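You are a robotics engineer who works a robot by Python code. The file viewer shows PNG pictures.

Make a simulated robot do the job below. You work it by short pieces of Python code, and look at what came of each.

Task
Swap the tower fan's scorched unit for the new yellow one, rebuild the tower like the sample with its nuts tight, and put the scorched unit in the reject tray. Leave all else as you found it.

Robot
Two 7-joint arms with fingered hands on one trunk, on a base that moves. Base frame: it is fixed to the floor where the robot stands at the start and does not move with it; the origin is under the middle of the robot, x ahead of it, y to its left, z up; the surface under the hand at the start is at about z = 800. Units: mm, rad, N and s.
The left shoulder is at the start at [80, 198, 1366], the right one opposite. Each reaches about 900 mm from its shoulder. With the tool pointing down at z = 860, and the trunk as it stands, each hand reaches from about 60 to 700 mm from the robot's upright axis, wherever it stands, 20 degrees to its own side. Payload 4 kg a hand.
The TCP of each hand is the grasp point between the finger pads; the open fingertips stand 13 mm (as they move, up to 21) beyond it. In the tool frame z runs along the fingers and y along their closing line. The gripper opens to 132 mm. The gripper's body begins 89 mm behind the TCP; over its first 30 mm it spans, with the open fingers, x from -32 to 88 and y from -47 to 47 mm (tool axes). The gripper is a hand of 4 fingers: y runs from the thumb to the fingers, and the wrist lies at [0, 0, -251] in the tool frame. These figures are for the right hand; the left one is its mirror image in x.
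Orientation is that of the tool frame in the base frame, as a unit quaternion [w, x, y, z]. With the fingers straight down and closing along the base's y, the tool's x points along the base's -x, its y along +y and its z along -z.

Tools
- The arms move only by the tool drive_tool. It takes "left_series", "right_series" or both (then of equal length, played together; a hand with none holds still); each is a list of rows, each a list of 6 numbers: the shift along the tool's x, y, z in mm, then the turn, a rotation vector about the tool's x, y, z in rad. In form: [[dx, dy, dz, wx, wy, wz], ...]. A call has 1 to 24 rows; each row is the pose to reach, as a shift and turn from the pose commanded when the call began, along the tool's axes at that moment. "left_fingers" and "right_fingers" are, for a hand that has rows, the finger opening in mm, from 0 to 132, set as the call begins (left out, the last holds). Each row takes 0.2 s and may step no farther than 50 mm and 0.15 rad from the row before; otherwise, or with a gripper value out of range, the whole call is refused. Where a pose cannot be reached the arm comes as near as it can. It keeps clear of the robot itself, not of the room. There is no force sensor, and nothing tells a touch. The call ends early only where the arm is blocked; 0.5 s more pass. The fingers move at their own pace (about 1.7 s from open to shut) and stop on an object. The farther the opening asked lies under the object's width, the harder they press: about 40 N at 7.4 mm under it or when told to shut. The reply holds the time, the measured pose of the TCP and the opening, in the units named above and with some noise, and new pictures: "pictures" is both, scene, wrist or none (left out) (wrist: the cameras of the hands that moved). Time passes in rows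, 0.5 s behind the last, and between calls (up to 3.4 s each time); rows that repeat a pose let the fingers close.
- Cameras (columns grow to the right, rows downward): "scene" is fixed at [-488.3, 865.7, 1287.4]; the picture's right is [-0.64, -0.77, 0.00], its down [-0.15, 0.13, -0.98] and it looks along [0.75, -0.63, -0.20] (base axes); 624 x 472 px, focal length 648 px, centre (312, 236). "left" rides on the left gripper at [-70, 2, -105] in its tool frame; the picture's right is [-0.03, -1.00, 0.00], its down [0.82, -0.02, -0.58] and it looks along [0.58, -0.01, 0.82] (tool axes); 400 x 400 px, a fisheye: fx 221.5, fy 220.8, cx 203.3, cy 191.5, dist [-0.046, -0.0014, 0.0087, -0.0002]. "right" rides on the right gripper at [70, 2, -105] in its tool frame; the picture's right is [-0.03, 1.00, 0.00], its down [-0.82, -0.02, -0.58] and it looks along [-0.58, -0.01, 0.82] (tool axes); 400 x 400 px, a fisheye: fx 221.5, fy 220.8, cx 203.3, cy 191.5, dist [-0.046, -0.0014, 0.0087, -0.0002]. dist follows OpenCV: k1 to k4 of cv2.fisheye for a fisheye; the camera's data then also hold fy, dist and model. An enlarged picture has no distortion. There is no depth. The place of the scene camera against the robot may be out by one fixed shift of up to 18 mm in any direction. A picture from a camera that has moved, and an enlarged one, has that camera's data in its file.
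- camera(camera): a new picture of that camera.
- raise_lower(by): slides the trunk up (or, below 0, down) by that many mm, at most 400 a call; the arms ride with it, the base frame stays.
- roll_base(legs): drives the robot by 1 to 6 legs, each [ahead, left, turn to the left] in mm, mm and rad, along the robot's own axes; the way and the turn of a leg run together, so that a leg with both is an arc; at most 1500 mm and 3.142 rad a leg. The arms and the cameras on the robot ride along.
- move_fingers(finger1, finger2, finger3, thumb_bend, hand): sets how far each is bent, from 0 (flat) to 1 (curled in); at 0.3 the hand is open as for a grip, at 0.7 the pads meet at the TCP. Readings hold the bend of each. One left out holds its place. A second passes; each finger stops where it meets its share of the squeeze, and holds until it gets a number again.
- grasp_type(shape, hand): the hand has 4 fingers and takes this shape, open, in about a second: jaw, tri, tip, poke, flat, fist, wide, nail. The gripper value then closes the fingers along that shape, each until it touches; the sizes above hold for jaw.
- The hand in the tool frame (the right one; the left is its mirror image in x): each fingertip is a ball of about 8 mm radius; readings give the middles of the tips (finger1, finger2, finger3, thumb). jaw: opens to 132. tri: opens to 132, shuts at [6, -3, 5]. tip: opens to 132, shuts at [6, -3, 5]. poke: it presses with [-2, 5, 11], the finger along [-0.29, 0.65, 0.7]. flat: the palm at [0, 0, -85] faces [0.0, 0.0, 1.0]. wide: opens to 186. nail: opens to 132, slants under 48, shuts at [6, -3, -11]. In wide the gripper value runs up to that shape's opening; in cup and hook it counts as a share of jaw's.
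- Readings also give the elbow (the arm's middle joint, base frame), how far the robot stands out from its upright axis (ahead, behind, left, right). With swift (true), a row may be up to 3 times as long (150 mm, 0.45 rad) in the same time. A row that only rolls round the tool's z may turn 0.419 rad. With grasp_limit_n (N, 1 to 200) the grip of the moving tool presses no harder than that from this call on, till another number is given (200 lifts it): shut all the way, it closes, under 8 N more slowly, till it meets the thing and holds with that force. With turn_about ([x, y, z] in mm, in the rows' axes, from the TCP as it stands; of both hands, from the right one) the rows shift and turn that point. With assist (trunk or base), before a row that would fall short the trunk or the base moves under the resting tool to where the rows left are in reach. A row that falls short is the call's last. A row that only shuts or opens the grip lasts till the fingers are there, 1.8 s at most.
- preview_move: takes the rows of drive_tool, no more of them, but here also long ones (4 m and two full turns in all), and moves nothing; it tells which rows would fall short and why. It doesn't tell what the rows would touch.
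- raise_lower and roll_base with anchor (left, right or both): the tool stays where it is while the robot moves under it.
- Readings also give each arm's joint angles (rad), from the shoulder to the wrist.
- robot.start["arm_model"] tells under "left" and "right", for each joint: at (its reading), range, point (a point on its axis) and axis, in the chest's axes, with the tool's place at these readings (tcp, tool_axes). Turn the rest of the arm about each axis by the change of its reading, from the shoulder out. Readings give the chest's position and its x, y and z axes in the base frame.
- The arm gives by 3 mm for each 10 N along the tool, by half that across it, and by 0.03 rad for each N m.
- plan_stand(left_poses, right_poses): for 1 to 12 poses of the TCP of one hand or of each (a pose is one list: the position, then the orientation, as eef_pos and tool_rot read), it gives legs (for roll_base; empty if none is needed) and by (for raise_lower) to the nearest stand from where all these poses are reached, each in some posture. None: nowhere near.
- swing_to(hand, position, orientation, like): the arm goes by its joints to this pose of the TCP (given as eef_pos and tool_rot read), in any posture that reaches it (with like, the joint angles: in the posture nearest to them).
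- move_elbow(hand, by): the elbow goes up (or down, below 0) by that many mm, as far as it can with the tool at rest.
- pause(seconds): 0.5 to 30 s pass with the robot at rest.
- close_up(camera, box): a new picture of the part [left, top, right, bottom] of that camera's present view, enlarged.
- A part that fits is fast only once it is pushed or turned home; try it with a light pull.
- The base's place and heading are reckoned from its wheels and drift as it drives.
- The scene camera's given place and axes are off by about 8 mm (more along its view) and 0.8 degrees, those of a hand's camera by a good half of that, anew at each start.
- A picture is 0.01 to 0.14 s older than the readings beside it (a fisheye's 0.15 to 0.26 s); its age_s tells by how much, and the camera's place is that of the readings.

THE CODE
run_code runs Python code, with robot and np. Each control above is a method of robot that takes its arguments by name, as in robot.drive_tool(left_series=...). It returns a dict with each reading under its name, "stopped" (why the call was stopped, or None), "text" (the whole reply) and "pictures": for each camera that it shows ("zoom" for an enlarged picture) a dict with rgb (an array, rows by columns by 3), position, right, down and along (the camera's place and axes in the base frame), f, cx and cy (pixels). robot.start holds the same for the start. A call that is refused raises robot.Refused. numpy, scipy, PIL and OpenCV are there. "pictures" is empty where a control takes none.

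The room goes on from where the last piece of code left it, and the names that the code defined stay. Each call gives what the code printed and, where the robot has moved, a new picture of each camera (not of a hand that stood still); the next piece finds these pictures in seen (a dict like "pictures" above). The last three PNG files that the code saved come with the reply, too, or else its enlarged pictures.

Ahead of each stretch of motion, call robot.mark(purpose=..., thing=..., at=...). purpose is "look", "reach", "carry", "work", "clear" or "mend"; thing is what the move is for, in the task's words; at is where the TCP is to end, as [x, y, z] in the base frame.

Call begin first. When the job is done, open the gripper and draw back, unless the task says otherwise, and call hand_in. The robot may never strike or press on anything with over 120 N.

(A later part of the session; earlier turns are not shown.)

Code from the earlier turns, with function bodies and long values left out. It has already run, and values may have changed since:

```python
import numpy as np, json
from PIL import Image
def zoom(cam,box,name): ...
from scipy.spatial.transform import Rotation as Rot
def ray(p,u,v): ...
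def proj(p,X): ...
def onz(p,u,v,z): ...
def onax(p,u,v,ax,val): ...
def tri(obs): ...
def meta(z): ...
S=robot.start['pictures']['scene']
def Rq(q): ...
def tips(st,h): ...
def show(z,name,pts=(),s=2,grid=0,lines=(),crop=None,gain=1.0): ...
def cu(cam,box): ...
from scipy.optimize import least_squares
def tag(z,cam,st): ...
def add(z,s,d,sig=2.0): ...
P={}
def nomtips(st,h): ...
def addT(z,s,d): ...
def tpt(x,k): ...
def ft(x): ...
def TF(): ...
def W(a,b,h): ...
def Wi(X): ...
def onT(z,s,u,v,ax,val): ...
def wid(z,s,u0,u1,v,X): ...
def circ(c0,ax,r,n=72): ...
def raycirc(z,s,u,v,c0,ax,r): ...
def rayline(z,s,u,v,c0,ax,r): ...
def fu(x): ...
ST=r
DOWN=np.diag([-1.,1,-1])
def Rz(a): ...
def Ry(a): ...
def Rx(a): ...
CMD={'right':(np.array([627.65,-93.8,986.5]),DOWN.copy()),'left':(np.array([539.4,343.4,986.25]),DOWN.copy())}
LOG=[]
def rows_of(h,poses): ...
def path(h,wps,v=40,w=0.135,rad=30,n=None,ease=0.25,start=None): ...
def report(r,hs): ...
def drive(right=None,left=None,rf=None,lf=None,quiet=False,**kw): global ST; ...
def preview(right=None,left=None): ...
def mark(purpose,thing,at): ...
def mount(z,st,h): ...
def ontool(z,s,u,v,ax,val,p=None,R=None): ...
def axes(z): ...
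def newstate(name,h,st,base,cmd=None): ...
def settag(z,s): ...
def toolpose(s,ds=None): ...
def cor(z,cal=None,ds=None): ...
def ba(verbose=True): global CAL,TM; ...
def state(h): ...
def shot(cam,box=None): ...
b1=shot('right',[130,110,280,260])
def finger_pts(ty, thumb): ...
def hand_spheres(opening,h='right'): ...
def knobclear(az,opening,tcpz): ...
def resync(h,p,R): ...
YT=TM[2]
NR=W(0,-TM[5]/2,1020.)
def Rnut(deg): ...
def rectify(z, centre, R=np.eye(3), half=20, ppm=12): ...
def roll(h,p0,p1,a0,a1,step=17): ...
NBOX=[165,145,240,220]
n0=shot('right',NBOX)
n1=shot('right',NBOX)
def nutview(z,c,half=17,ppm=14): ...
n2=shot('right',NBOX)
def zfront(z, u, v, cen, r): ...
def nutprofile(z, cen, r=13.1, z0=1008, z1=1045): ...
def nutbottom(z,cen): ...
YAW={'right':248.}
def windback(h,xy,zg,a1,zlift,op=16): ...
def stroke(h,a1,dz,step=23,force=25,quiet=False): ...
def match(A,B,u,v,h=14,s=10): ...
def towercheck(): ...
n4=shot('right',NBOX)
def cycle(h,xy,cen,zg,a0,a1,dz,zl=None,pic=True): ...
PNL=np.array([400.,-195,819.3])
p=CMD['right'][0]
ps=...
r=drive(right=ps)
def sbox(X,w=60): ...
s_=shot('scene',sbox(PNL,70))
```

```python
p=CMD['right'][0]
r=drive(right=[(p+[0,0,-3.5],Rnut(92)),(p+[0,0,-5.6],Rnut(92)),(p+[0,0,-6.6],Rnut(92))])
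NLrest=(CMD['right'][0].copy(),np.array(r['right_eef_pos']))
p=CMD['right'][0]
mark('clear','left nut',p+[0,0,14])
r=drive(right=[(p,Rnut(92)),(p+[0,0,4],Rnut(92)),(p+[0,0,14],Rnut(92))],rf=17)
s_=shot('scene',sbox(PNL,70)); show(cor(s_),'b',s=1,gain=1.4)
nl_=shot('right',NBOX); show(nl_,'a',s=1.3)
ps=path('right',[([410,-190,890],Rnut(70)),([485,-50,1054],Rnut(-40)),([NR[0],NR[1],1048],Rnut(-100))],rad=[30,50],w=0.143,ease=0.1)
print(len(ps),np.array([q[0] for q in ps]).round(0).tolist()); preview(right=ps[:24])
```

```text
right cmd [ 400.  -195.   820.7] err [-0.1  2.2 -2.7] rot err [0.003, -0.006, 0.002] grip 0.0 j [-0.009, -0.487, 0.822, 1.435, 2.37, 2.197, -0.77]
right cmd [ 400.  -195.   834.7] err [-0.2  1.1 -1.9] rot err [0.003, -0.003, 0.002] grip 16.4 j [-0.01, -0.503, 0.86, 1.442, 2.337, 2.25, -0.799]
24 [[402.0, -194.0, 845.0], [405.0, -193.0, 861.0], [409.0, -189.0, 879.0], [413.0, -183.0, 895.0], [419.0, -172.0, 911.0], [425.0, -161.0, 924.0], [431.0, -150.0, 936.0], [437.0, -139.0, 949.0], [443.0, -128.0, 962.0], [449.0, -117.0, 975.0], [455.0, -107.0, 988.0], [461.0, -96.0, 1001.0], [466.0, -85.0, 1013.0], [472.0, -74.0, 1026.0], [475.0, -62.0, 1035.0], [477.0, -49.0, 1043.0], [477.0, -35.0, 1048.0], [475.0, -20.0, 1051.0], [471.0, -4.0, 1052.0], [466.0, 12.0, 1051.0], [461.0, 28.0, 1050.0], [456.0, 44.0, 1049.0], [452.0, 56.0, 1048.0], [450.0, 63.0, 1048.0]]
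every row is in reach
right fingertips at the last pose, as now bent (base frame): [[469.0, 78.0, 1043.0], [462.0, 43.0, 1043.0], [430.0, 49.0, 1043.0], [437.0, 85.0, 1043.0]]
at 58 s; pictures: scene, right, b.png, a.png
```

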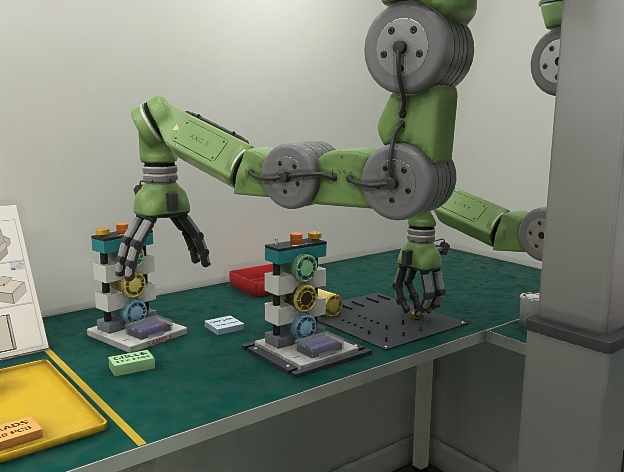

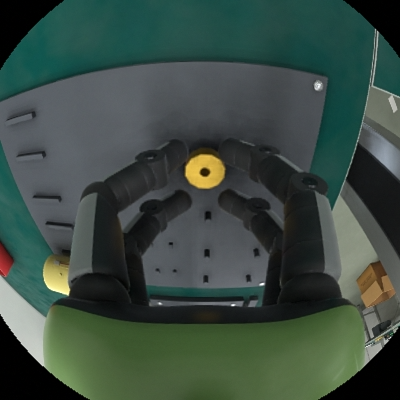

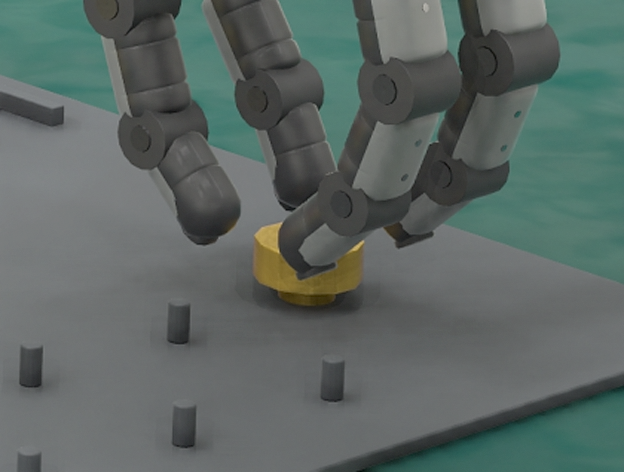

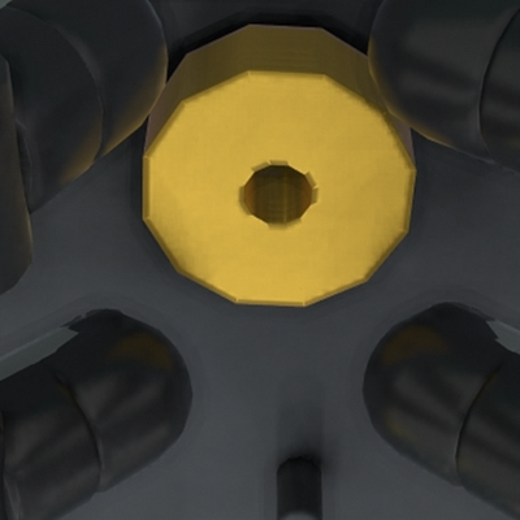

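```python
def fitcmd(h,i0,apply=True):
    D=[(c[h],np.array(r[h+'_eef_pos']),Rq(r[h+'_tool_rot'])) for c,r in LOG[i0:]]
    c0=CMD[h][0]
    def f(x):
        E=Rot.from_rotvec(x[3:]).as_matrix(); o=[]
        for (p,R),pm,Rm in D: o+=list((pm-(c0+x[:3]+E@(p-c0)))/0.7)+list(Rot.from_matrix(Rm@(E@R).T).as_rotvec()/0.003)
        return o
    x=least_squares(f,np.zeros(6),loss='soft_l1').x; print(len(D),'offset',x[:3],'rot',x[3:].round(4).tolist(),'rms',np.std(f(x)).round(2))
    if apply:
        E=Rot.from_rotvec(x[3:]).as_matrix(); g=lambda q:(c0+x[:3]+E@(q[0]-c0),E@q[1])
        for c,r in LOG[i0:]: c[h]=g(c[h])
        CMD[h]=g(CMD[h])
    return x
fitcmd('right',2)
# pure bookkeeping from the start, for comparison
for c,r in LOG[:2]: print(np.array(r['right_eef_pos'])-c['right'][0])
sn=nl_['state']; NLmat=onz(cor(nl_),278/1.3,194/1.3,818.3); print('left nut on the mat',NLmat,toolpose(sn)[0],CMD['right'][0])
ps=path('right',[([410,-190,890],Rnut(70)),([485,-50,1054],Rnut(-40)),([NR[0]+0.4,NR[1]+0.4,1048],Rnut(-100))],rad=[30,50],w=0.143,ease=0.1)
mark('reach','right nut',[NR[0],NR[1],1048])
r=drive(right=ps)
c1=shot('right',[130,60,280,240]); show(cor(c1),'a',s=2.5,pts=[W(0,-46.1,1026.9),W(0,46.1,1026.9),W(0,0,1027.7)],gain=1.3)
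```

```text
16 offset [ 0.3  1.1 -1.6] rot [0.0024, -0.0006, 0.0018] rms 0.9
[-1.  -0.8  0.6]
[ 0.7 -2.   1.2]
left nut on the mat [ 399.4 -192.2  818.3] [ 399.9 -194.3  833.6] [ 400.3 -193.9  833.1]
right cmd [ 450.3   63.6 1048. ] err [ 0.4  0.  -1.3] rot err [0.002, 0.001, -0.0] grip 16.3 j [-0.616, -0.037, 1.271, 0.836, 1.827, 2.882, 2.646]
at 64 s; pictures: scene, right, a.png
```

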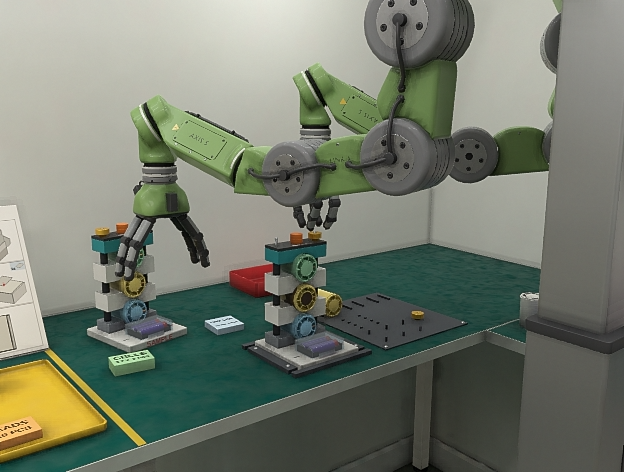

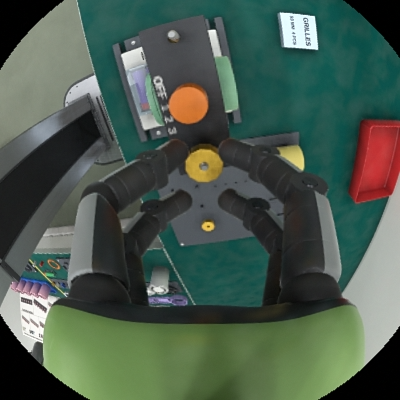

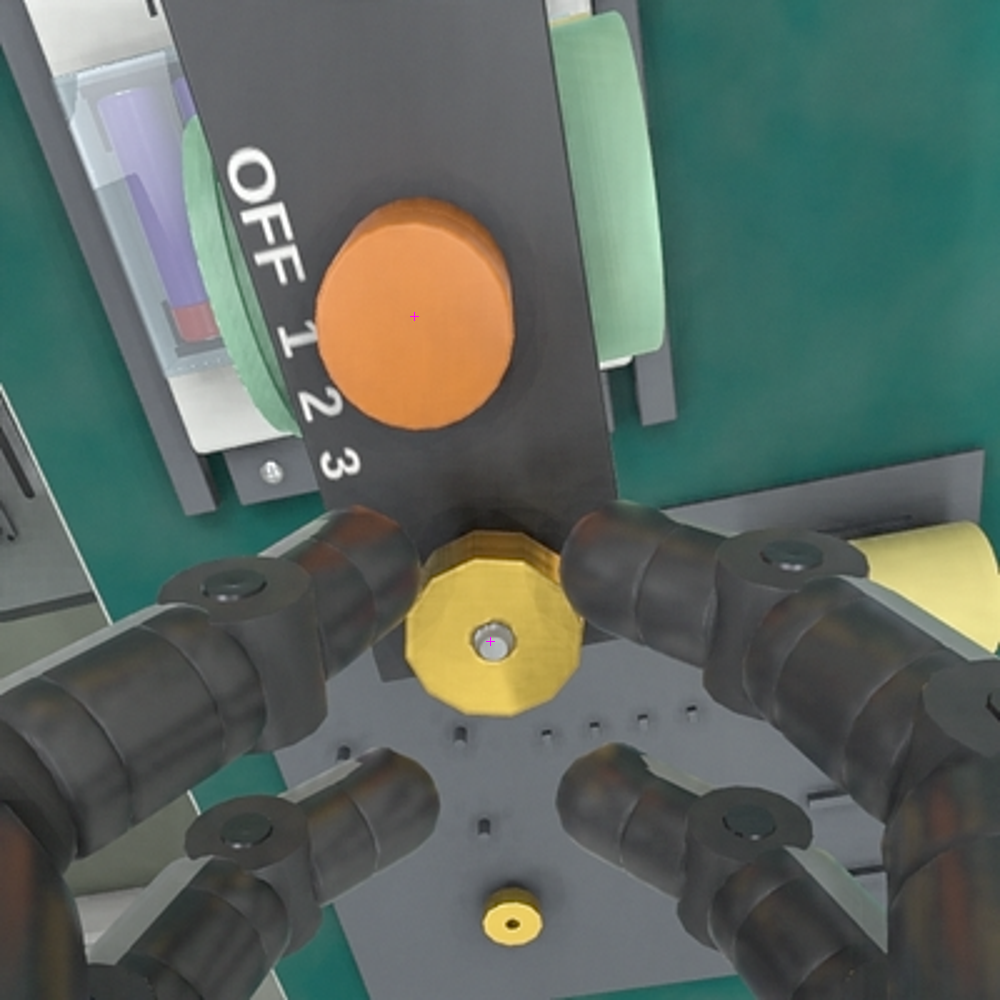

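```python
X=onz(cor(c1),494/2.5,648/2.5,1026.9); print(X,NR,toolpose(c1['state'])[0])
xyR=np.array([X[0],X[1]])*0.7+0.3*np.array([450.3,63.6]); print(xyR)
tgt=np.array([xyR[0],xyR[1],1027.0])
mark('reach','right nut',tgt)
drive(right=path('right',[(tgt,Rnut(-103))],v=9)); YAW['right']=-103.
n3=shot('right',NBOX); s_=shot('scene',sbox(NR,60))
Image.fromarray(np.hstack([np.array(Image.fromarray(n3['rgb']).resize((472,472))),s_['rgb']])).save('b.png')
```

```text
[ 450.2   61.9 1026.9] [ 449.9   63.2 1020. ] [ 450.5   63.6 1047.2]
[450.2  62.4]
right cmd [ 450.2   62.4 1027. ] err [ 0.1 -0.6  0.8] rot err [-0.002, 0.003, 0.001] grip 16.3 j [-0.613, -0.024, 1.155, 0.929, 1.848, 2.861, 2.717]
at 65 s; pictures: scene, right, b.png
```

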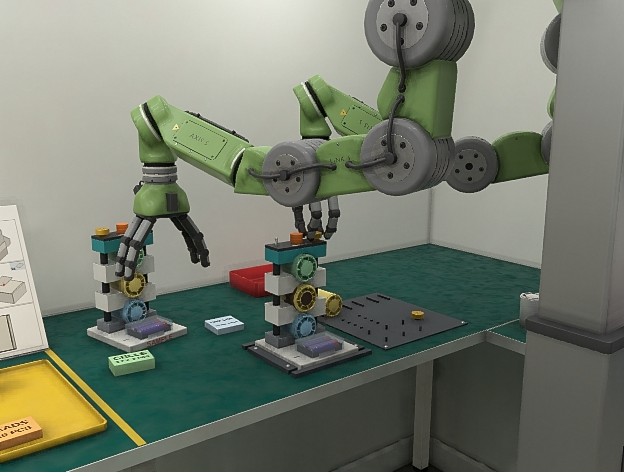

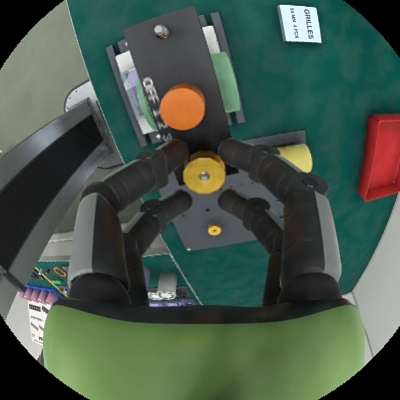

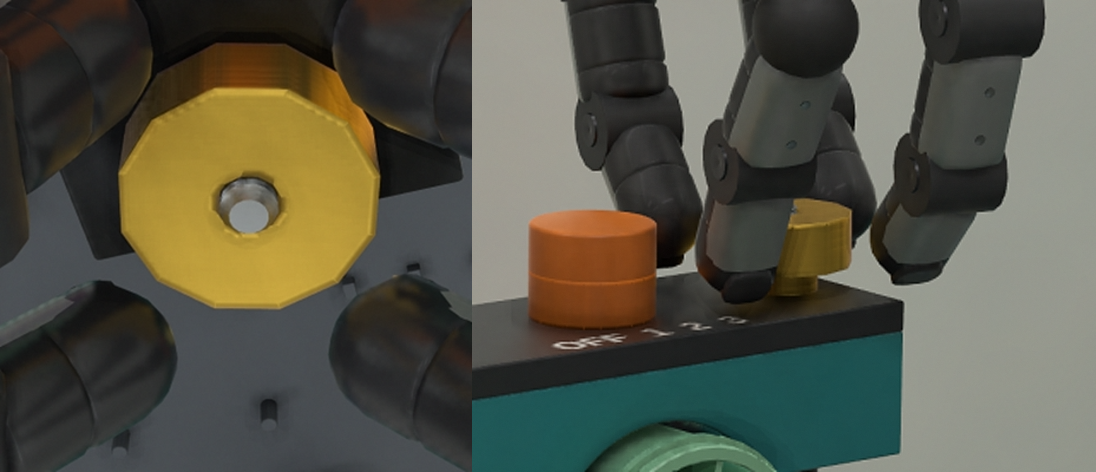

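```python
print(n3.get('age_s'),n3['position'])
n3b=shot('right',NBOX); print(n3b.get('age_s'),n3b['position'])
Image.fromarray(np.hstack([n3['rgb'],n3b['rgb']])).resize((944,472),Image.BICUBIC).save('b.png')
print({k:(v['position'],v.get('age_s')) for k,v in seen.items()})
```

```text
0.226 [ 471.5  129.5 1130.2]
0.226 [ 471.5  129.5 1130.2]
{'scene': (array([-488.3,  865.7, 1287.4]), 0.044), 'right': (array([ 471.5,  129.5, 1130.2]), 0.226), 'left': (array([ 607.4,  343.3, 1090.5]), 0.235)}
at 65 s; pictures: b.png
```

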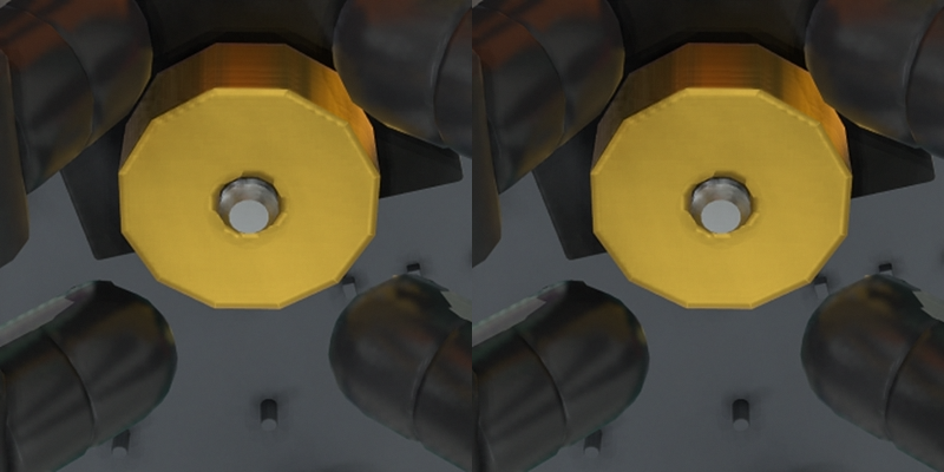

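```python
def intool(z,s,u,v,val,ax=2):
    p,R=toolpose(z['state']); return ontool(z,s,u,v,ax,val,p,R)
print('now',intool(n3b,472/400,249,206,3.0),[intool(n3b,472/400,u,v,3.0) for u,v in [(121,200),(378,198)]])
print('gripped yaw -7',intool(n0,1.75,369,350,1.4),' 128',intool(n1,1.75,365,343,1.2),' 248',intool(n2,1.75,358,335,2.3),'252',intool(n4,472/400,246,231,1.8))
print('mat',intool(nl_,1.3,278,194,15.0),[intool(nl_,1.3,u,v,15.0) for u,v in [(143,190),(414,188)]])
print('hover',intool(c1,2.5,494,648,20.3), 'b1',intool(b1,2.5,502,382,24))
s_=shot('scene',sbox(NR+[0,0,20],90)); show(cor(s_),'b',s=2,gain=1.3,pts=tips(ST,'right'))
```

```text
now [1.8 0.2 3. ] [array([  2.8, -12.7,   3. ]), array([ 2.4, 13.1,  3. ])]
gripped yaw -7 [-0.8  0.1  1.4]  128 [-0.1 -0.2  1.2]  248 [-0.2 -0.6  2.3] 252 [-0.5 -0.2  1.8]
mat [-1.9  0.5 15. ] [array([ -1.1, -12.9,  15. ]), array([-1.6, 14. , 15. ])]
hover [-1.7  0.  20.3] b1 [-0.6  0.9 24. ]
at 65 s; pictures: b.png
```

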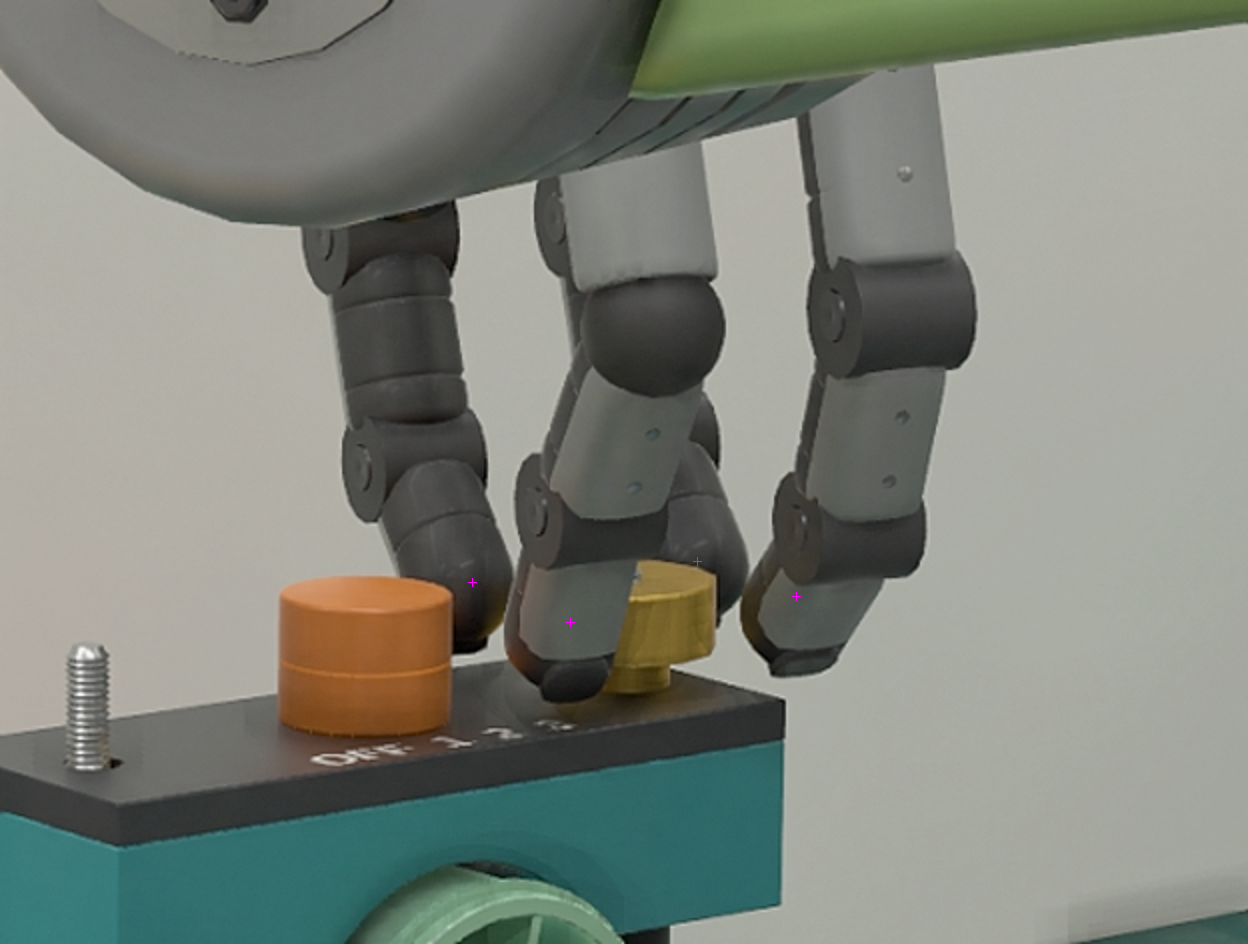

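```python
xyR=np.array([450.2,63.1]); p0=np.array([xyR[0],xyR[1],1026.6])
for a1 in (235,245,255):
    print(a1); preview(right=[(p0,Rnut(-103))]+roll('right',p0,p0+[0,0,1],-103,a1,23))
azs=np.arange(-60,1,10)
for op,z in [(14,1027.5),(14,1031),(14,1035)]: print(op,z,np.array([knobclear(np.radians(a),op,z) for a in azs]))
```

```text
235
every row is in reach
right fingertips at the last pose, as now bent (base frame): [[474.0, 68.0, 1023.0], [452.0, 39.0, 1023.0], [427.0, 58.0, 1023.0], [447.0, 87.0, 1023.0]]
245
every row is in reach
right fingertips at the last pose, as now bent (base frame): [[473.0, 72.0, 1023.0], [457.0, 39.0, 1023.0], [428.0, 54.0, 1023.0], [443.0, 86.0, 1023.0]]
255
right hand would fall short: row 18 (row 18: joint 3, 7 at its end (1 is at the shoulder); short by 1.0 mm and 0.07 rad; another posture of the arm reaches the last pose; with assist the robot looks for a place from which the rows are in reach)
right fingertips at the last pose, as now bent (base frame): [[471.0, 75.0, 1023.0], [460.0, 41.0, 1023.0], [430.0, 50.0, 1023.0], [439.0, 85.0, 1023.0]]
14 1027.5 [ 1.3  0.1  0.5  2.4  5.3  8.4 12. ]
14 1031 [ 3.   1.6  1.6  2.9  5.4  8.4 12. ]
14 1035 [ 4.9  3.4  2.9  3.7  5.6  8.5 12.1]
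at 65 s; pictures: scene
```

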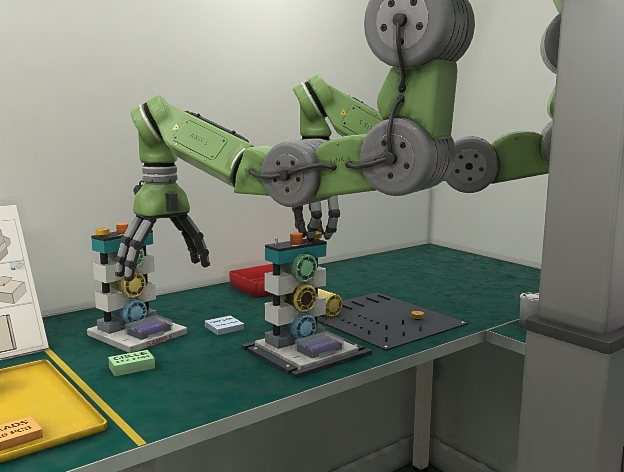

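```python
mark('work','right nut',p0+[0,0,1])
ps=[(p0,Rnut(-103)),(p0,Rnut(-103))]+[(p0,Rnut(-98))]+roll('right',p0,p0+[0,0,1.0],-98,240,21)
r=drive(right=ps,rf=0,grasp_limit_n=25); YAW['right']=240.; print(r['right_fingertips'])
s_=shot('scene',sbox(NR,60)); print(nutbottom(s_,NR)); n_=shot('right',NBOX)
Image.fromarray(np.hstack([np.array(Image.fromarray(n_['rgb']).resize((472,472))),s_['rgb']])).save('b.png')
```

```text
right cmd [ 450.2   63.1 1027.6] err [-0.7 -0.8  0.5] rot err [-0.003, 0.001, -0.001] grip 0.0 j [-0.614, -0.136, 1.573, 0.447, 2.222, 2.41, -2.889]
[[18.2, 3.7, 4.1], [-18.2, 3.1, 3.6], [-17.9, -3.1, 3.2], [20.1, -0.8, 3.1]]
[(1015.65, 11.2), (1025.15, 10.7), (1029.55, 2.8)]
at 70 s; pictures: scene, right, b.png
```

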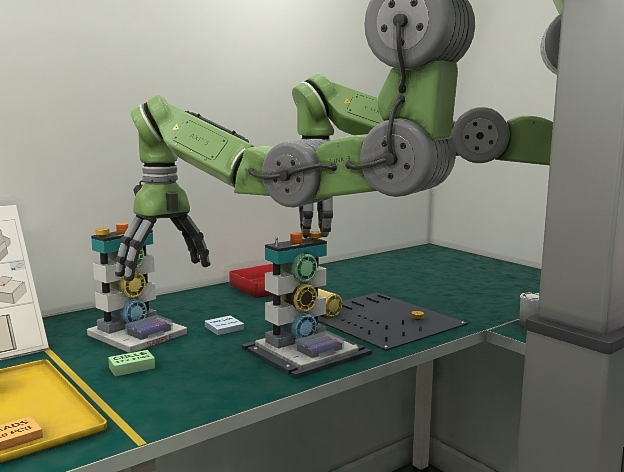

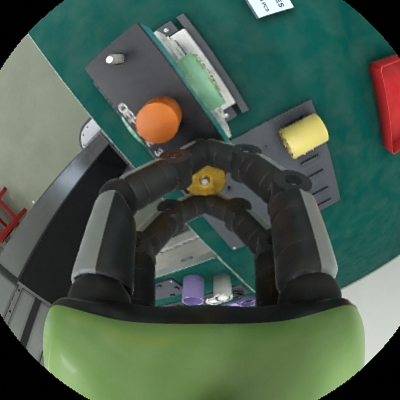

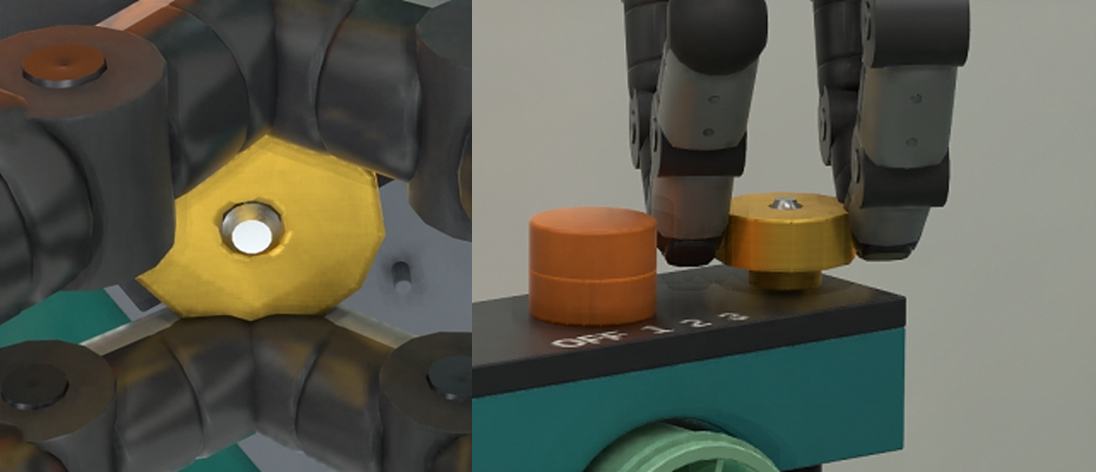

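```python
for zg,dz in [(1027.5,1.0),(1028.4,1.0),(1029.4,1.6)]:
    nb=cycle('right',xyR,NR,zg,-105,240,dz,zl=1036)
    if ST['stopped']: break
```

```text
right cmd [ 450.2   63.1 1028.5] err [-0.9  1.1  0.6] rot err [-0.002, 0.003, 0.003] grip 0.0 j [-0.613, -0.136, 1.606, 0.403, 2.236, 2.391, -2.88]
[[17.7, 1.9, 2.7], [-18.1, 4.2, 3.8], [-17.6, -1.9, 2.4], [19.7, -3.6, 3.7]] 79.3 [(1026.0, 10.2), (1016.55, 8.8), (1029.5, 4.9)]
right cmd [ 450.2   63.1 1029.4] err [ 0.7 -1.5  1.3] rot err [0.002, 0.005, 0.003] grip 0.2 j [-0.614, -0.124, 1.58, 0.44, 2.206, 2.436, -2.913]
[[16.9, 3.8, 3.9], [-17.9, 1.2, 1.9], [-18.1, -4.8, 2.0], [18.3, -1.9, 2.9]] 88.6 [(1027.15, 12.1), (1030.75, 6.3), (1017.65, 5.5)]
right cmd [ 450.2   63.1 1031. ] err [-0.5 -2.2 -0.8] rot err [-0.005, 0.002, 0.001] grip 0.8 j [-0.614, -0.129, 1.613, 0.41, 2.206, 2.429, -2.906]
[[18.9, 5.1, 4.3], [-17.8, 5.2, 3.5], [-18.1, -4.3, 2.4], [19.7, -3.9, 2.6]] 97.3 [(1027.9, 11.4), (1031.4, 7.6), (1018.45, 6.5)]
at 97 s; pictures: scene, right, b.png
```

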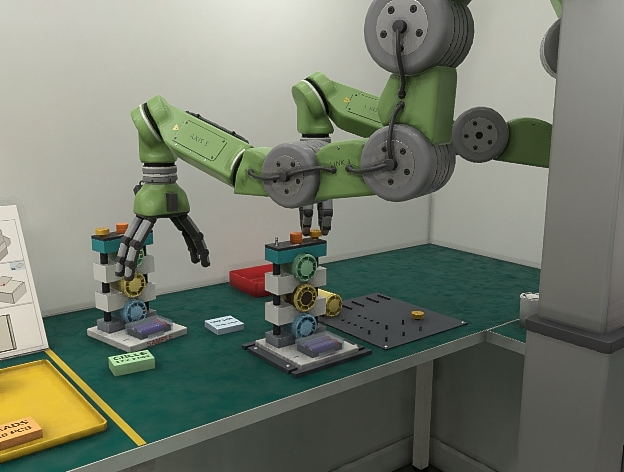

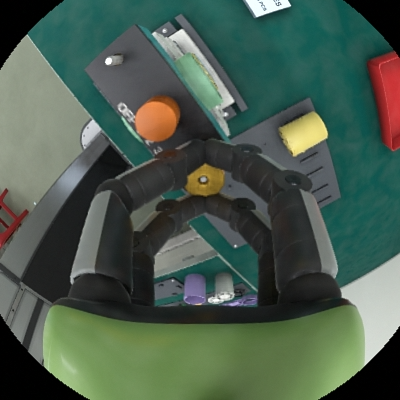

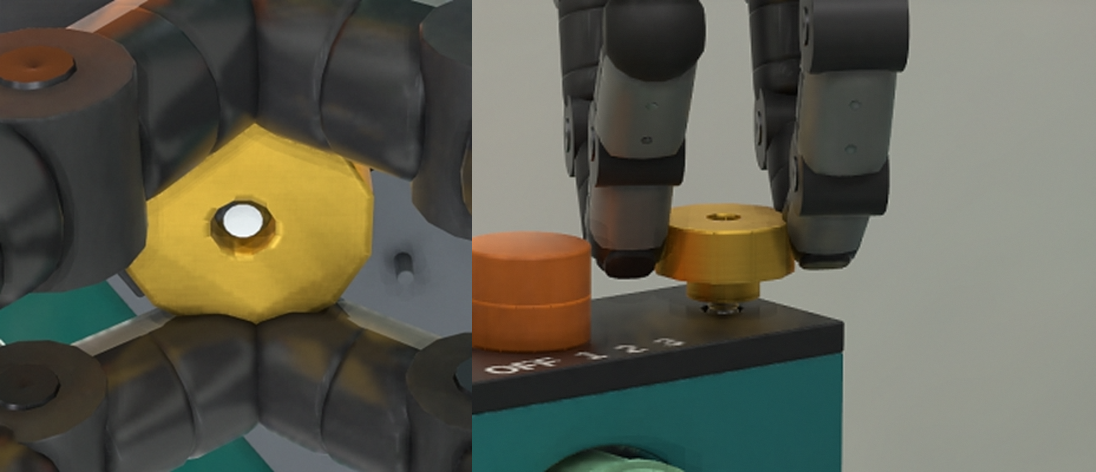

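```python
nb=cycle('right',xyR,NR,1030.3,-2,240,2.4,zl=1037)
```

```text
right cmd [ 450.2   63.1 1032.7] err [0.  0.  0.5] rot err [-0.0, 0.004, 0.005] grip 0.0 j [-0.613, -0.11, 1.669, 0.337, 2.21, 2.431, -2.911]
[[18.5, 3.9, 3.8], [-18.7, 1.9, 1.8], [-18.2, -4.4, 3.9], [18.6, -2.3, 3.0]] 104.4 [(1031.45, 12.3), (1035.3, 5.4), (1018.35, 3.9)]
at 104 s; pictures: scene, b.png
```

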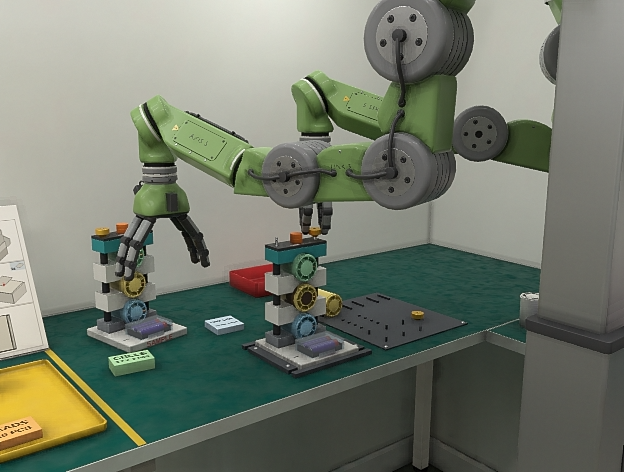

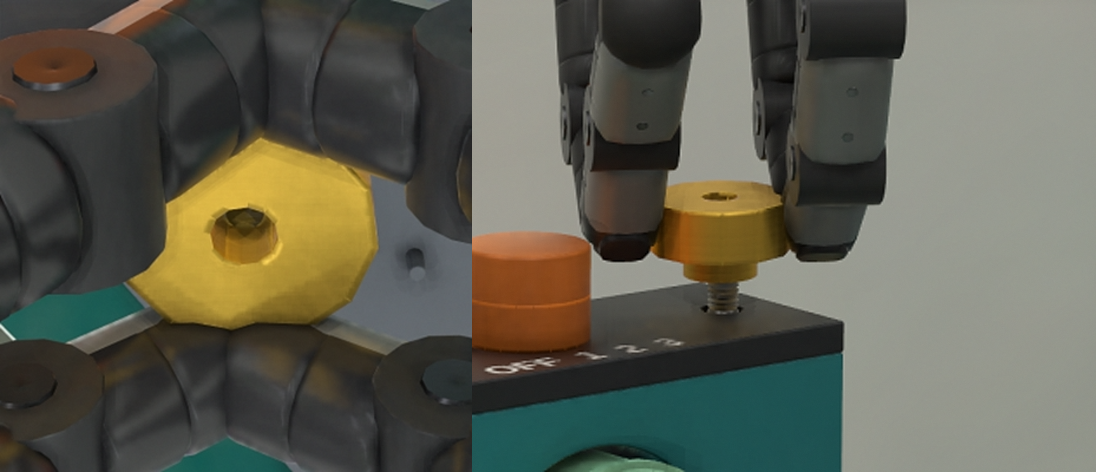

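```python
AM=robot.start['arm_model']
def fk(h,q,chest=(4.,1.,1366.),pts=False):
    m=AM[h]; R=np.eye(3); t=np.zeros(3); out=[]
    for i in range(7):
        a=np.array(m['axis'][i]); a=a/np.linalg.norm(a); pt=np.array(m['point'][i]); out.append(R@pt+t+chest)
        Ri=Rot.from_rotvec(a*(q[i]-m['at'][i])).as_matrix(); t=t+R@(pt-Ri@pt); R=R@Ri
    p=R@np.array(m['tcp'])+t+chest; Rt=R@np.array(m['tool_axes']).T
    return (p,Rt,out) if pts else (p,Rt)
def ik(h,p,R,q0,chest=(4.,1.,1366.),wq=0.02):
    lo,hi=np.array(AM[h]['range']).T; q0=np.clip(q0,lo+1e-3,hi-1e-3)
    def f(q):
        a,b=fk(h,q,chest); return np.r_[(a-p)/100,Rot.from_matrix(b@R.T).as_rotvec()*2,wq*0.05*(q-q0)]
    s=least_squares(f,q0,bounds=(lo,hi)); a,b=fk(h,s.x,chest); return s.x,np.linalg.norm(a-p),Rot.from_matrix(b@R.T).magnitude()
qL=np.array(ST['left_joint angles']); qR=np.array(ST['right_joint angles']); print(ST['chest position'],ST['trunk travel left (down, up)'])
print(fk('right',qR,np.array(ST['chest position']))[0],ST['right_eef_pos'])
for cz in (1366,1430):
  for z in (950,1012,1060,1075):
    q,e,er=ik('left',W(0,0,z),Rnut(0),qL,(4,1,cz)); print(cz,z,q.round(2).tolist(),round(e,1),round(er,3))
def Rtilt(deg,yaw=0): return Rz(YT+np.radians(yaw))@Ry(-np.radians(deg))@DOWN
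print(Rtilt(25)[:,2])
for z in (1012,1060):
    preview(left=[(np.array([500,250,1070.]),Rnut(0)),(W(0,0,z),Rnut(0))],right=[(np.array([450,-150,1030.]),Rnut(120)),(np.array([450,-150,950.]),Rnut(0))])
```

```text
[3.3, 1.0, 1357.4] [-781.0, 59.0]
[ 448.7   62.3 1038.1] [450.2, 63.1, 1033.2]
1366 950 [-0.23, -0.48, 1.41, 0.93, 0.9, -2.38, 2.67] 0.0 0.0
1366 1012 [-0.23, -0.52, 1.66, 0.81, 1.02, -2.55, 2.8] 0.0 0.0
1366 1060 [-0.23, -0.48, 1.66, 0.9, 1.25, -2.81, 3.0] 7.1 0.038
1366 1075 [-0.22, -0.48, 1.66, 0.94, 1.27, -2.83, 3.0] 12.9 0.071
1430 950 [-0.23, -0.42, 1.2, 0.97, 0.76, -2.17, 2.54] 0.0 0.0
1430 1012 [-0.23, -0.48, 1.41, 0.93, 0.89, -2.37, 2.67] 0.0 0.0
1430 1060 [-0.23, -0.52, 1.6, 0.83, 0.98, -2.49, 2.75] 0.0 0.0
1430 1075 [-0.23, -0.52, 1.66, 0.81, 1.02, -2.54, 2.79] 0.0 0.0
[ 0.4 -0.  -0.9]
left hand would fall short: row 1, 2 (row 1: joint 3, 6 at its end (1 is at the shoulder); short by 3.0 mm and 0.0 rad; no clear posture reaches the last pose from here; it does with the base 100.0 mm ahead and 0.0 to the left; it does with the tool turned by [-0.262, 0.0, 0.0] rad about the base axes; with assist the robot looks for a place from which the rows are in reach)
left fingertips at the last pose, as now bent (base frame): [[470.0, 181.0, 1008.0], [434.0, 182.0, 1008.0], [429.0, 34.0, 1008.0], [465.0, 33.0, 1008.0]]
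right fingertips at the last pose, as now bent (base frame): [[432.0, -146.0, 947.0], [468.0, -150.0, 948.0], [468.0, -156.0, 946.0], [431.0, -152.0, 947.0]]
left hand would fall short: row 1, 2 (row 1: joint 3, 6 at its end (1 is at the shoulder); short by 3.0 mm and 0.0 rad; no clear posture reaches the last pose from here; it does with the base -71.0 mm ahead and -71.0 to the left; it does with the tool turned by [-0.192, -0.175, 0.0] rad about the base axes; with assist the robot looks for a place from which the rows are in reach)
left fingertips at the last pose, as now bent (base frame): [[470.0, 181.0, 1056.0], [434.0, 182.0, 1056.0], [429.0, 34.0, 1056.0], [465.0, 33.0, 1056.0]]
right fingertips at the last pose, as now bent (base frame): [[432.0, -146.0, 947.0], [468.0, -150.0, 948.0], [468.0, -156.0, 946.0], [431.0, -152.0, 947.0]]
at 104 s; pictures: scene
```

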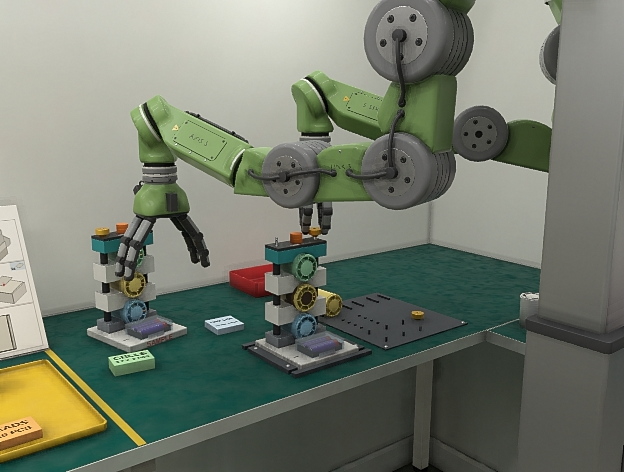

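```python
fitcmd('right',2)
mark('carry','right nut',CMD['right'][0]+[0,0,52])
r=robot.raise_lower(by=52); ST=r; print(r['text'])
for h in CMD: print(h,np.array(r[h+'_eef_pos'])-CMD[h][0],Rot.from_matrix(Rq(r[h+'_tool_rot'])@CMD[h][1].T).as_rotvec().round(4).tolist())
```

```text
27 offset [ 0.  -0.2  0.1] rot [0.0, 0.0012, 0.0002] rms 0.96
clock: 105.6
left_eef_pos: [539.8, 342.9, 1037.3]
left_tool_rot: [0.0, 0.0, 1.0, -0.002]
left_grip_width: 131.7
left_shape: jaw
left_bend: [0.3, 0.3, 0.3, 0.3]
left_fingertips: [[-17.9, 74.1, 4.6], [17.9, 73.6, 5.3], [18.8, -73.3, 4.9], [-18.4, -74.3, 4.6]]
left_joint angles: [0.305, 0.049, 1.225, 0.639, 0.958, -2.464, 2.222]
left_elbow: [253.0, 249.9, 1222.7]
right_eef_pos: [451.6, 62.0, 1084.5]
right_tool_rot: [0.0, 0.874, 0.486, -0.003]
right_grip_width: 0.0
right_shape: tri
right_bend: [0.72, 0.73, 0.72, 0.73]
right_fingertips: [[18.5, 3.9, 3.8], [-18.7, 1.9, 1.8], [-18.2, -4.4, 3.9], [18.6, -2.3, 3.0]]
right_joint angles: [-0.613, -0.11, 1.674, 0.333, 2.203, 2.442, -2.913]
right_elbow: [201.9, -109.8, 1273.8]
trunk travel left (down, up): [-818.0, 22.0]
robot x, y, heading: [0.1, 0.9, -0.0]
stands out: [634.0, 275.0, 426.0, 291.0]
chest position: [3.3, 2.5, 1405.4]
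chest axes: [[1.0, 0.0, -0.0026], [0.0, 1.0, -0.0011], [0.0026, 0.0011, 1.0]]
right [ 1.4 -0.9 51.7] [-0.0029, 0.0041, -0.0017]
left [ 0.4 -0.5 51. ] [-0.004, 0.0, 0.0]
at 106 s; pictures: scene, right, left
```

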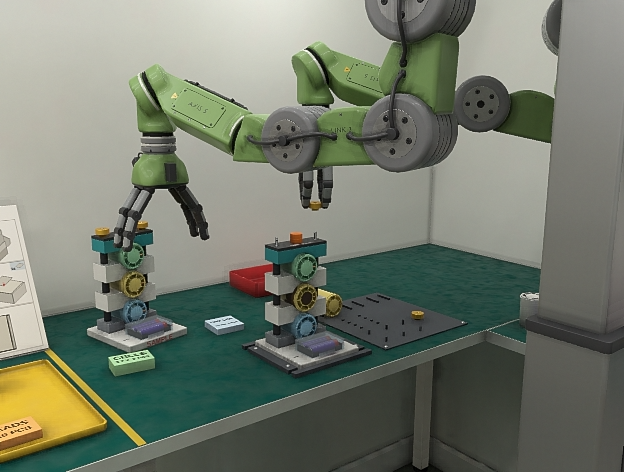

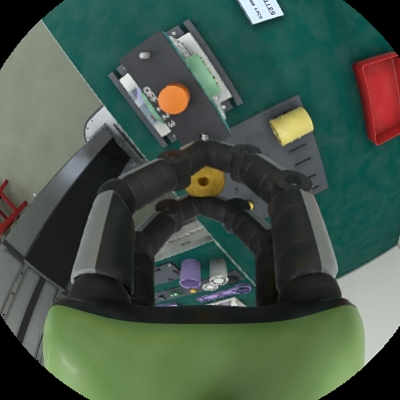

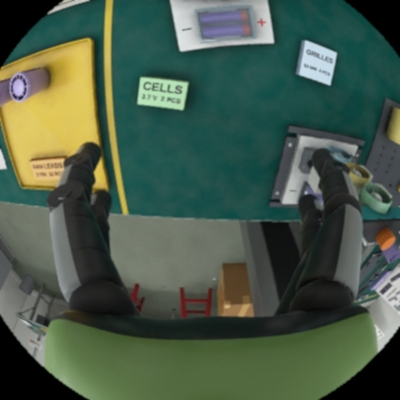

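```python
for h in CMD: CMD[h]=(CMD[h][0]+[0,0,51.7],CMD[h][1])
I0=len(LOG); LOG.append((dict(CMD),{k:v for k,v in ST.items() if k!='pictures'}))
d1=shot('right',[105,20,245,160]); show(cor(d1),'a',s=2.5,gain=1.4,pts=[W(0,46.1,1026.9),W(0,-46.1,1026.9),W(0,0,1027.7),P['J1'],P['J4']])
A,B,C=towercheck(); show(cor(A),'b',s=2,gain=1.2,pts=[W(0,46.1,1026.9),W(0,-46.1,1026.9)])
SAMPLE=shot('scene',[60,215,230,345]); show(SAMPLE,'c',s=2)
```

```text
cap nl top  right -0.60 up  1.18  q 0.82
cap nl bot  right -0.53 up  1.18  q 0.97
cap nr      right -0.32 up  1.03  q 0.99
rod R tip   right  0.11 up  0.29  q 0.44
green       right -0.31 up  0.83  q 0.92
upper nl    right -0.32 up  0.88  q 0.92
upper nr    right -0.40 up  0.90  q 0.96
mid unit    right -0.27 up  0.60  q 0.97
lower nl    right -0.17 up  0.67  q 0.95
blue        right -0.30 up  0.32  q 0.96
grey nl     right -0.37 up  0.36  q 0.93
base fl     right  0.41 up  0.43  q 0.98
base nl     right  0.22 up  0.43  q 0.99
base nr     right  0.32 up  0.16  q 0.94
jig         right -0.01 up  0.02  q 0.99
at 106 s; pictures: a.png, b.png, c.png
```

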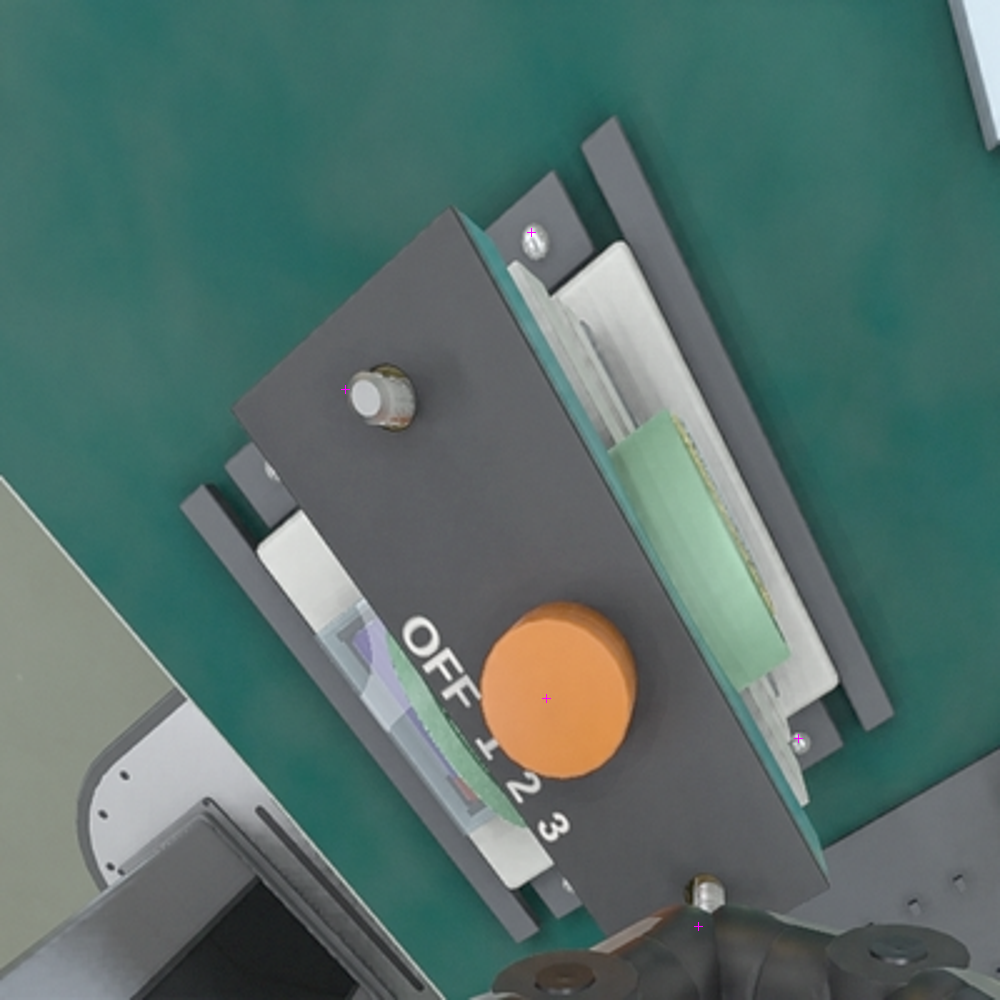

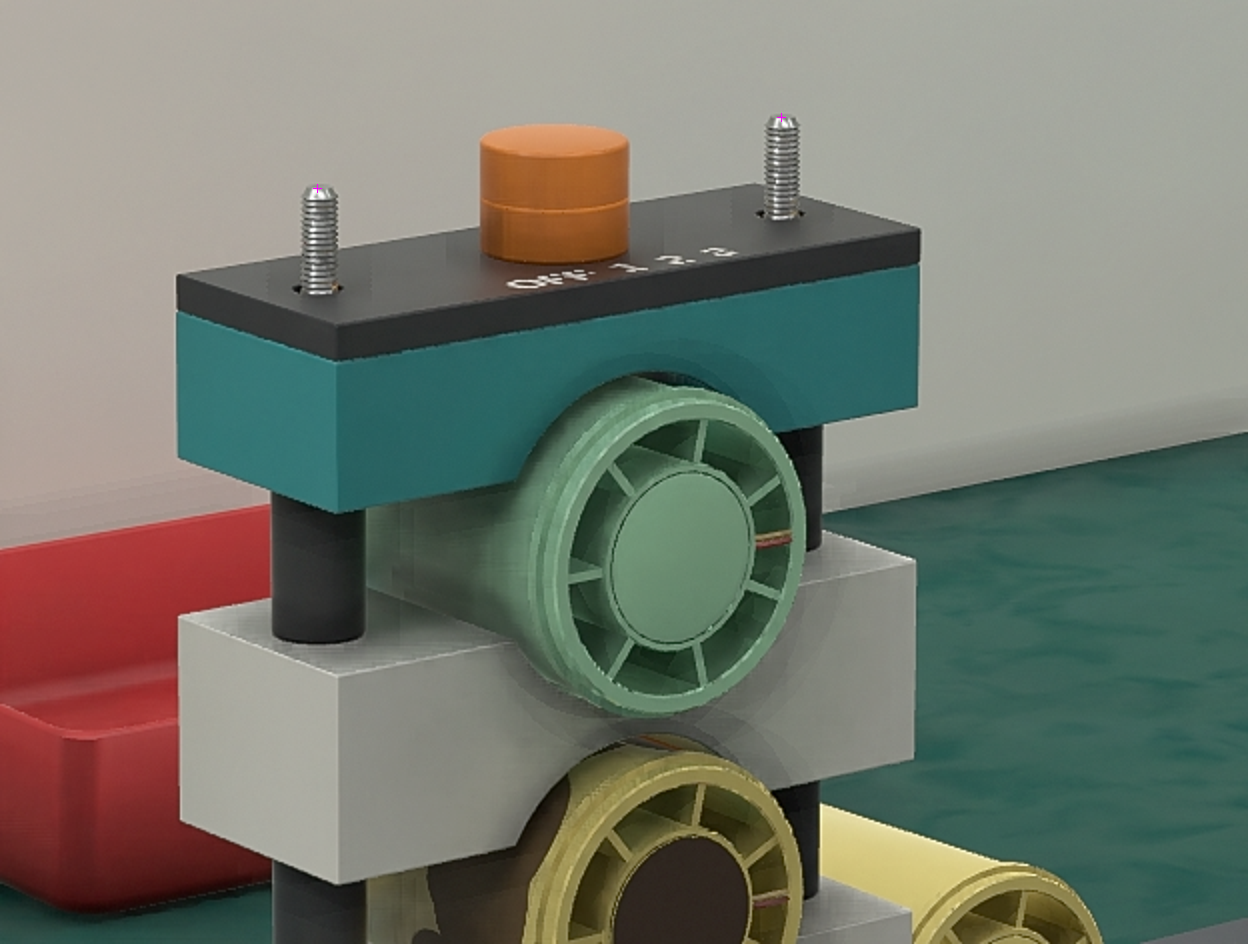

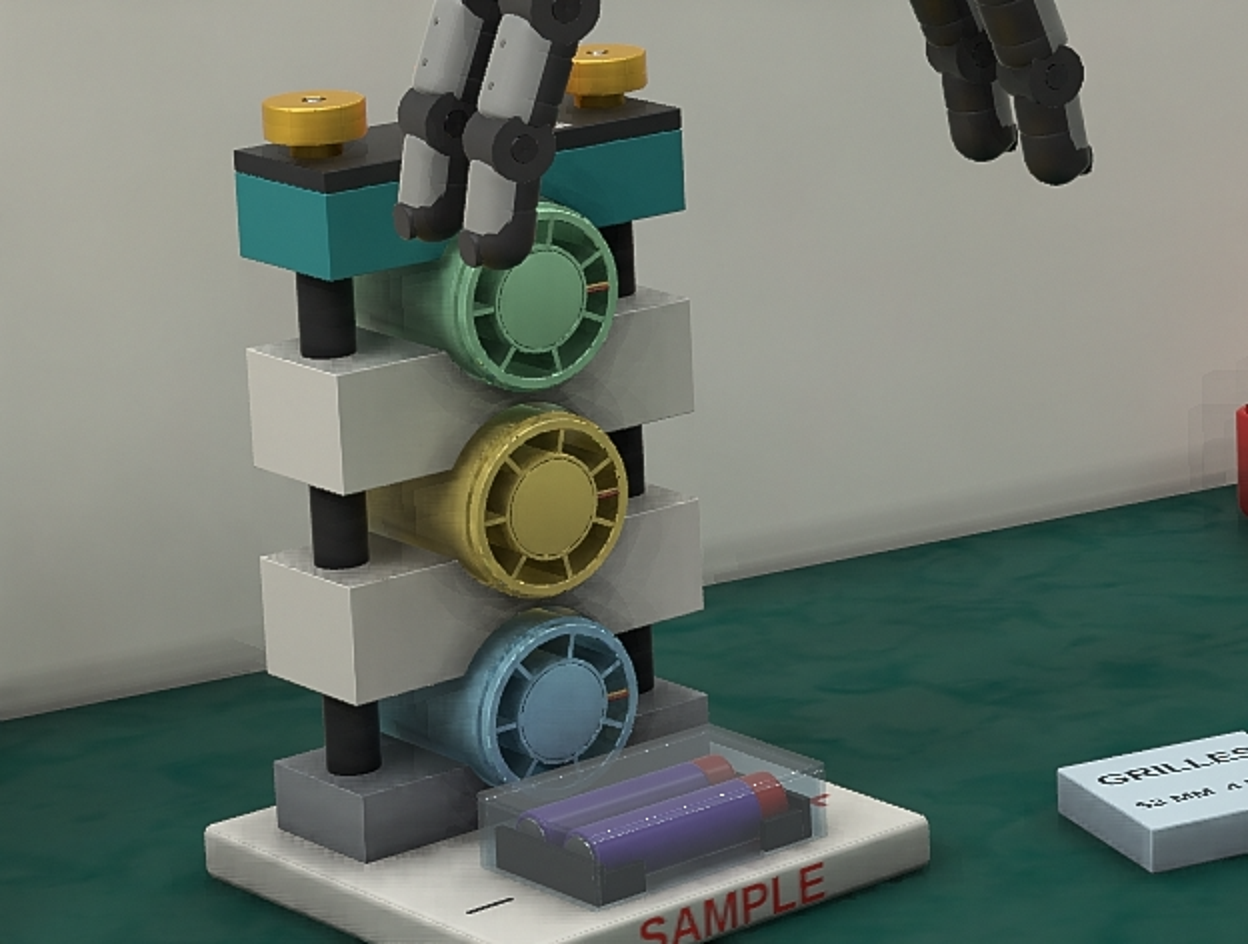

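```python
PNR=np.array([400.,-243,819.3])
psR=path('right',[([490,-40,1060],Rnut(205)),([PNR[0]+12,PNR[1],895],Rnut(125)),(PNR+[0,0,7],Rnut(112))],rad=[60,30],w=0.14,n=22)
CAPG=W(0,0,1001)
psL=path('left',[([510,270,1056],Rnut(0)),(W(0,0,1052),Rnut(0)),(CAPG,Rnut(0))],rad=[40,10],v=22,n=15)
psL=[CMD['left']]*(len(psR)-len(psL)-1)+psL+[psL[-1]]
print(len(psR),len(psL)); print(np.array([np.r_[a[0],b[0]] for a,b in zip(psR,psL)]).round(0))
preview(right=psR,left=psL)
```

```text
22 22
[[ 453.   55. 1083.  539.  343. 1038.]
 [ 457.   45. 1080.  539.  343. 1038.]
 [ 462.   32. 1077.  539.  343. 1038.]
 [ 468.   16. 1073.  539.  343. 1038.]
 [ 475.   -2. 1069.  539.  343. 1038.]
 [ 479.  -22. 1062.  539.  343. 1038.]
 [ 481.  -41. 1052.  536.  335. 1040.]
 [ 479.  -61. 1041.  531.  322. 1043.]
 [ 475.  -79. 1028.  524.  305. 1047.]
 [ 468.  -97. 1014.  515.  283. 1052.]
 [ 461. -115.  999.  507.  261. 1054.]
 [ 454. -133.  984.  498.  238. 1055.]
 [ 447. -151.  970.  490.  215. 1055.]
 [ 440. -169.  955.  481.  192. 1054.]
 [ 433. -187.  940.  473.  169. 1053.]
 [ 426. -205.  926.  465.  146. 1053.]
 [ 420. -223.  911.  456.  123. 1052.]
 [ 413. -237.  893.  451.  109. 1043.]
 [ 409. -242.  875.  451.  109. 1025.]
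 [ 405. -243.  856.  451.  109. 1011.]
 [ 402. -243.  839.  451.  109. 1001.]
 [ 400. -243.  826.  451.  109. 1001.]]
every row is in reach
left fingertips at the last pose, as now bent (base frame): [[470.0, 181.0, 997.0], [434.0, 182.0, 997.0], [429.0, 34.0, 997.0], [465.0, 33.0, 997.0]]
right fingertips at the last pose, as now bent (base frame): [[403.0, -261.0, 823.0], [393.0, -226.0, 824.0], [399.0, -224.0, 822.0], [409.0, -260.0, 823.0]]
at 106 s; pictures: scene
```

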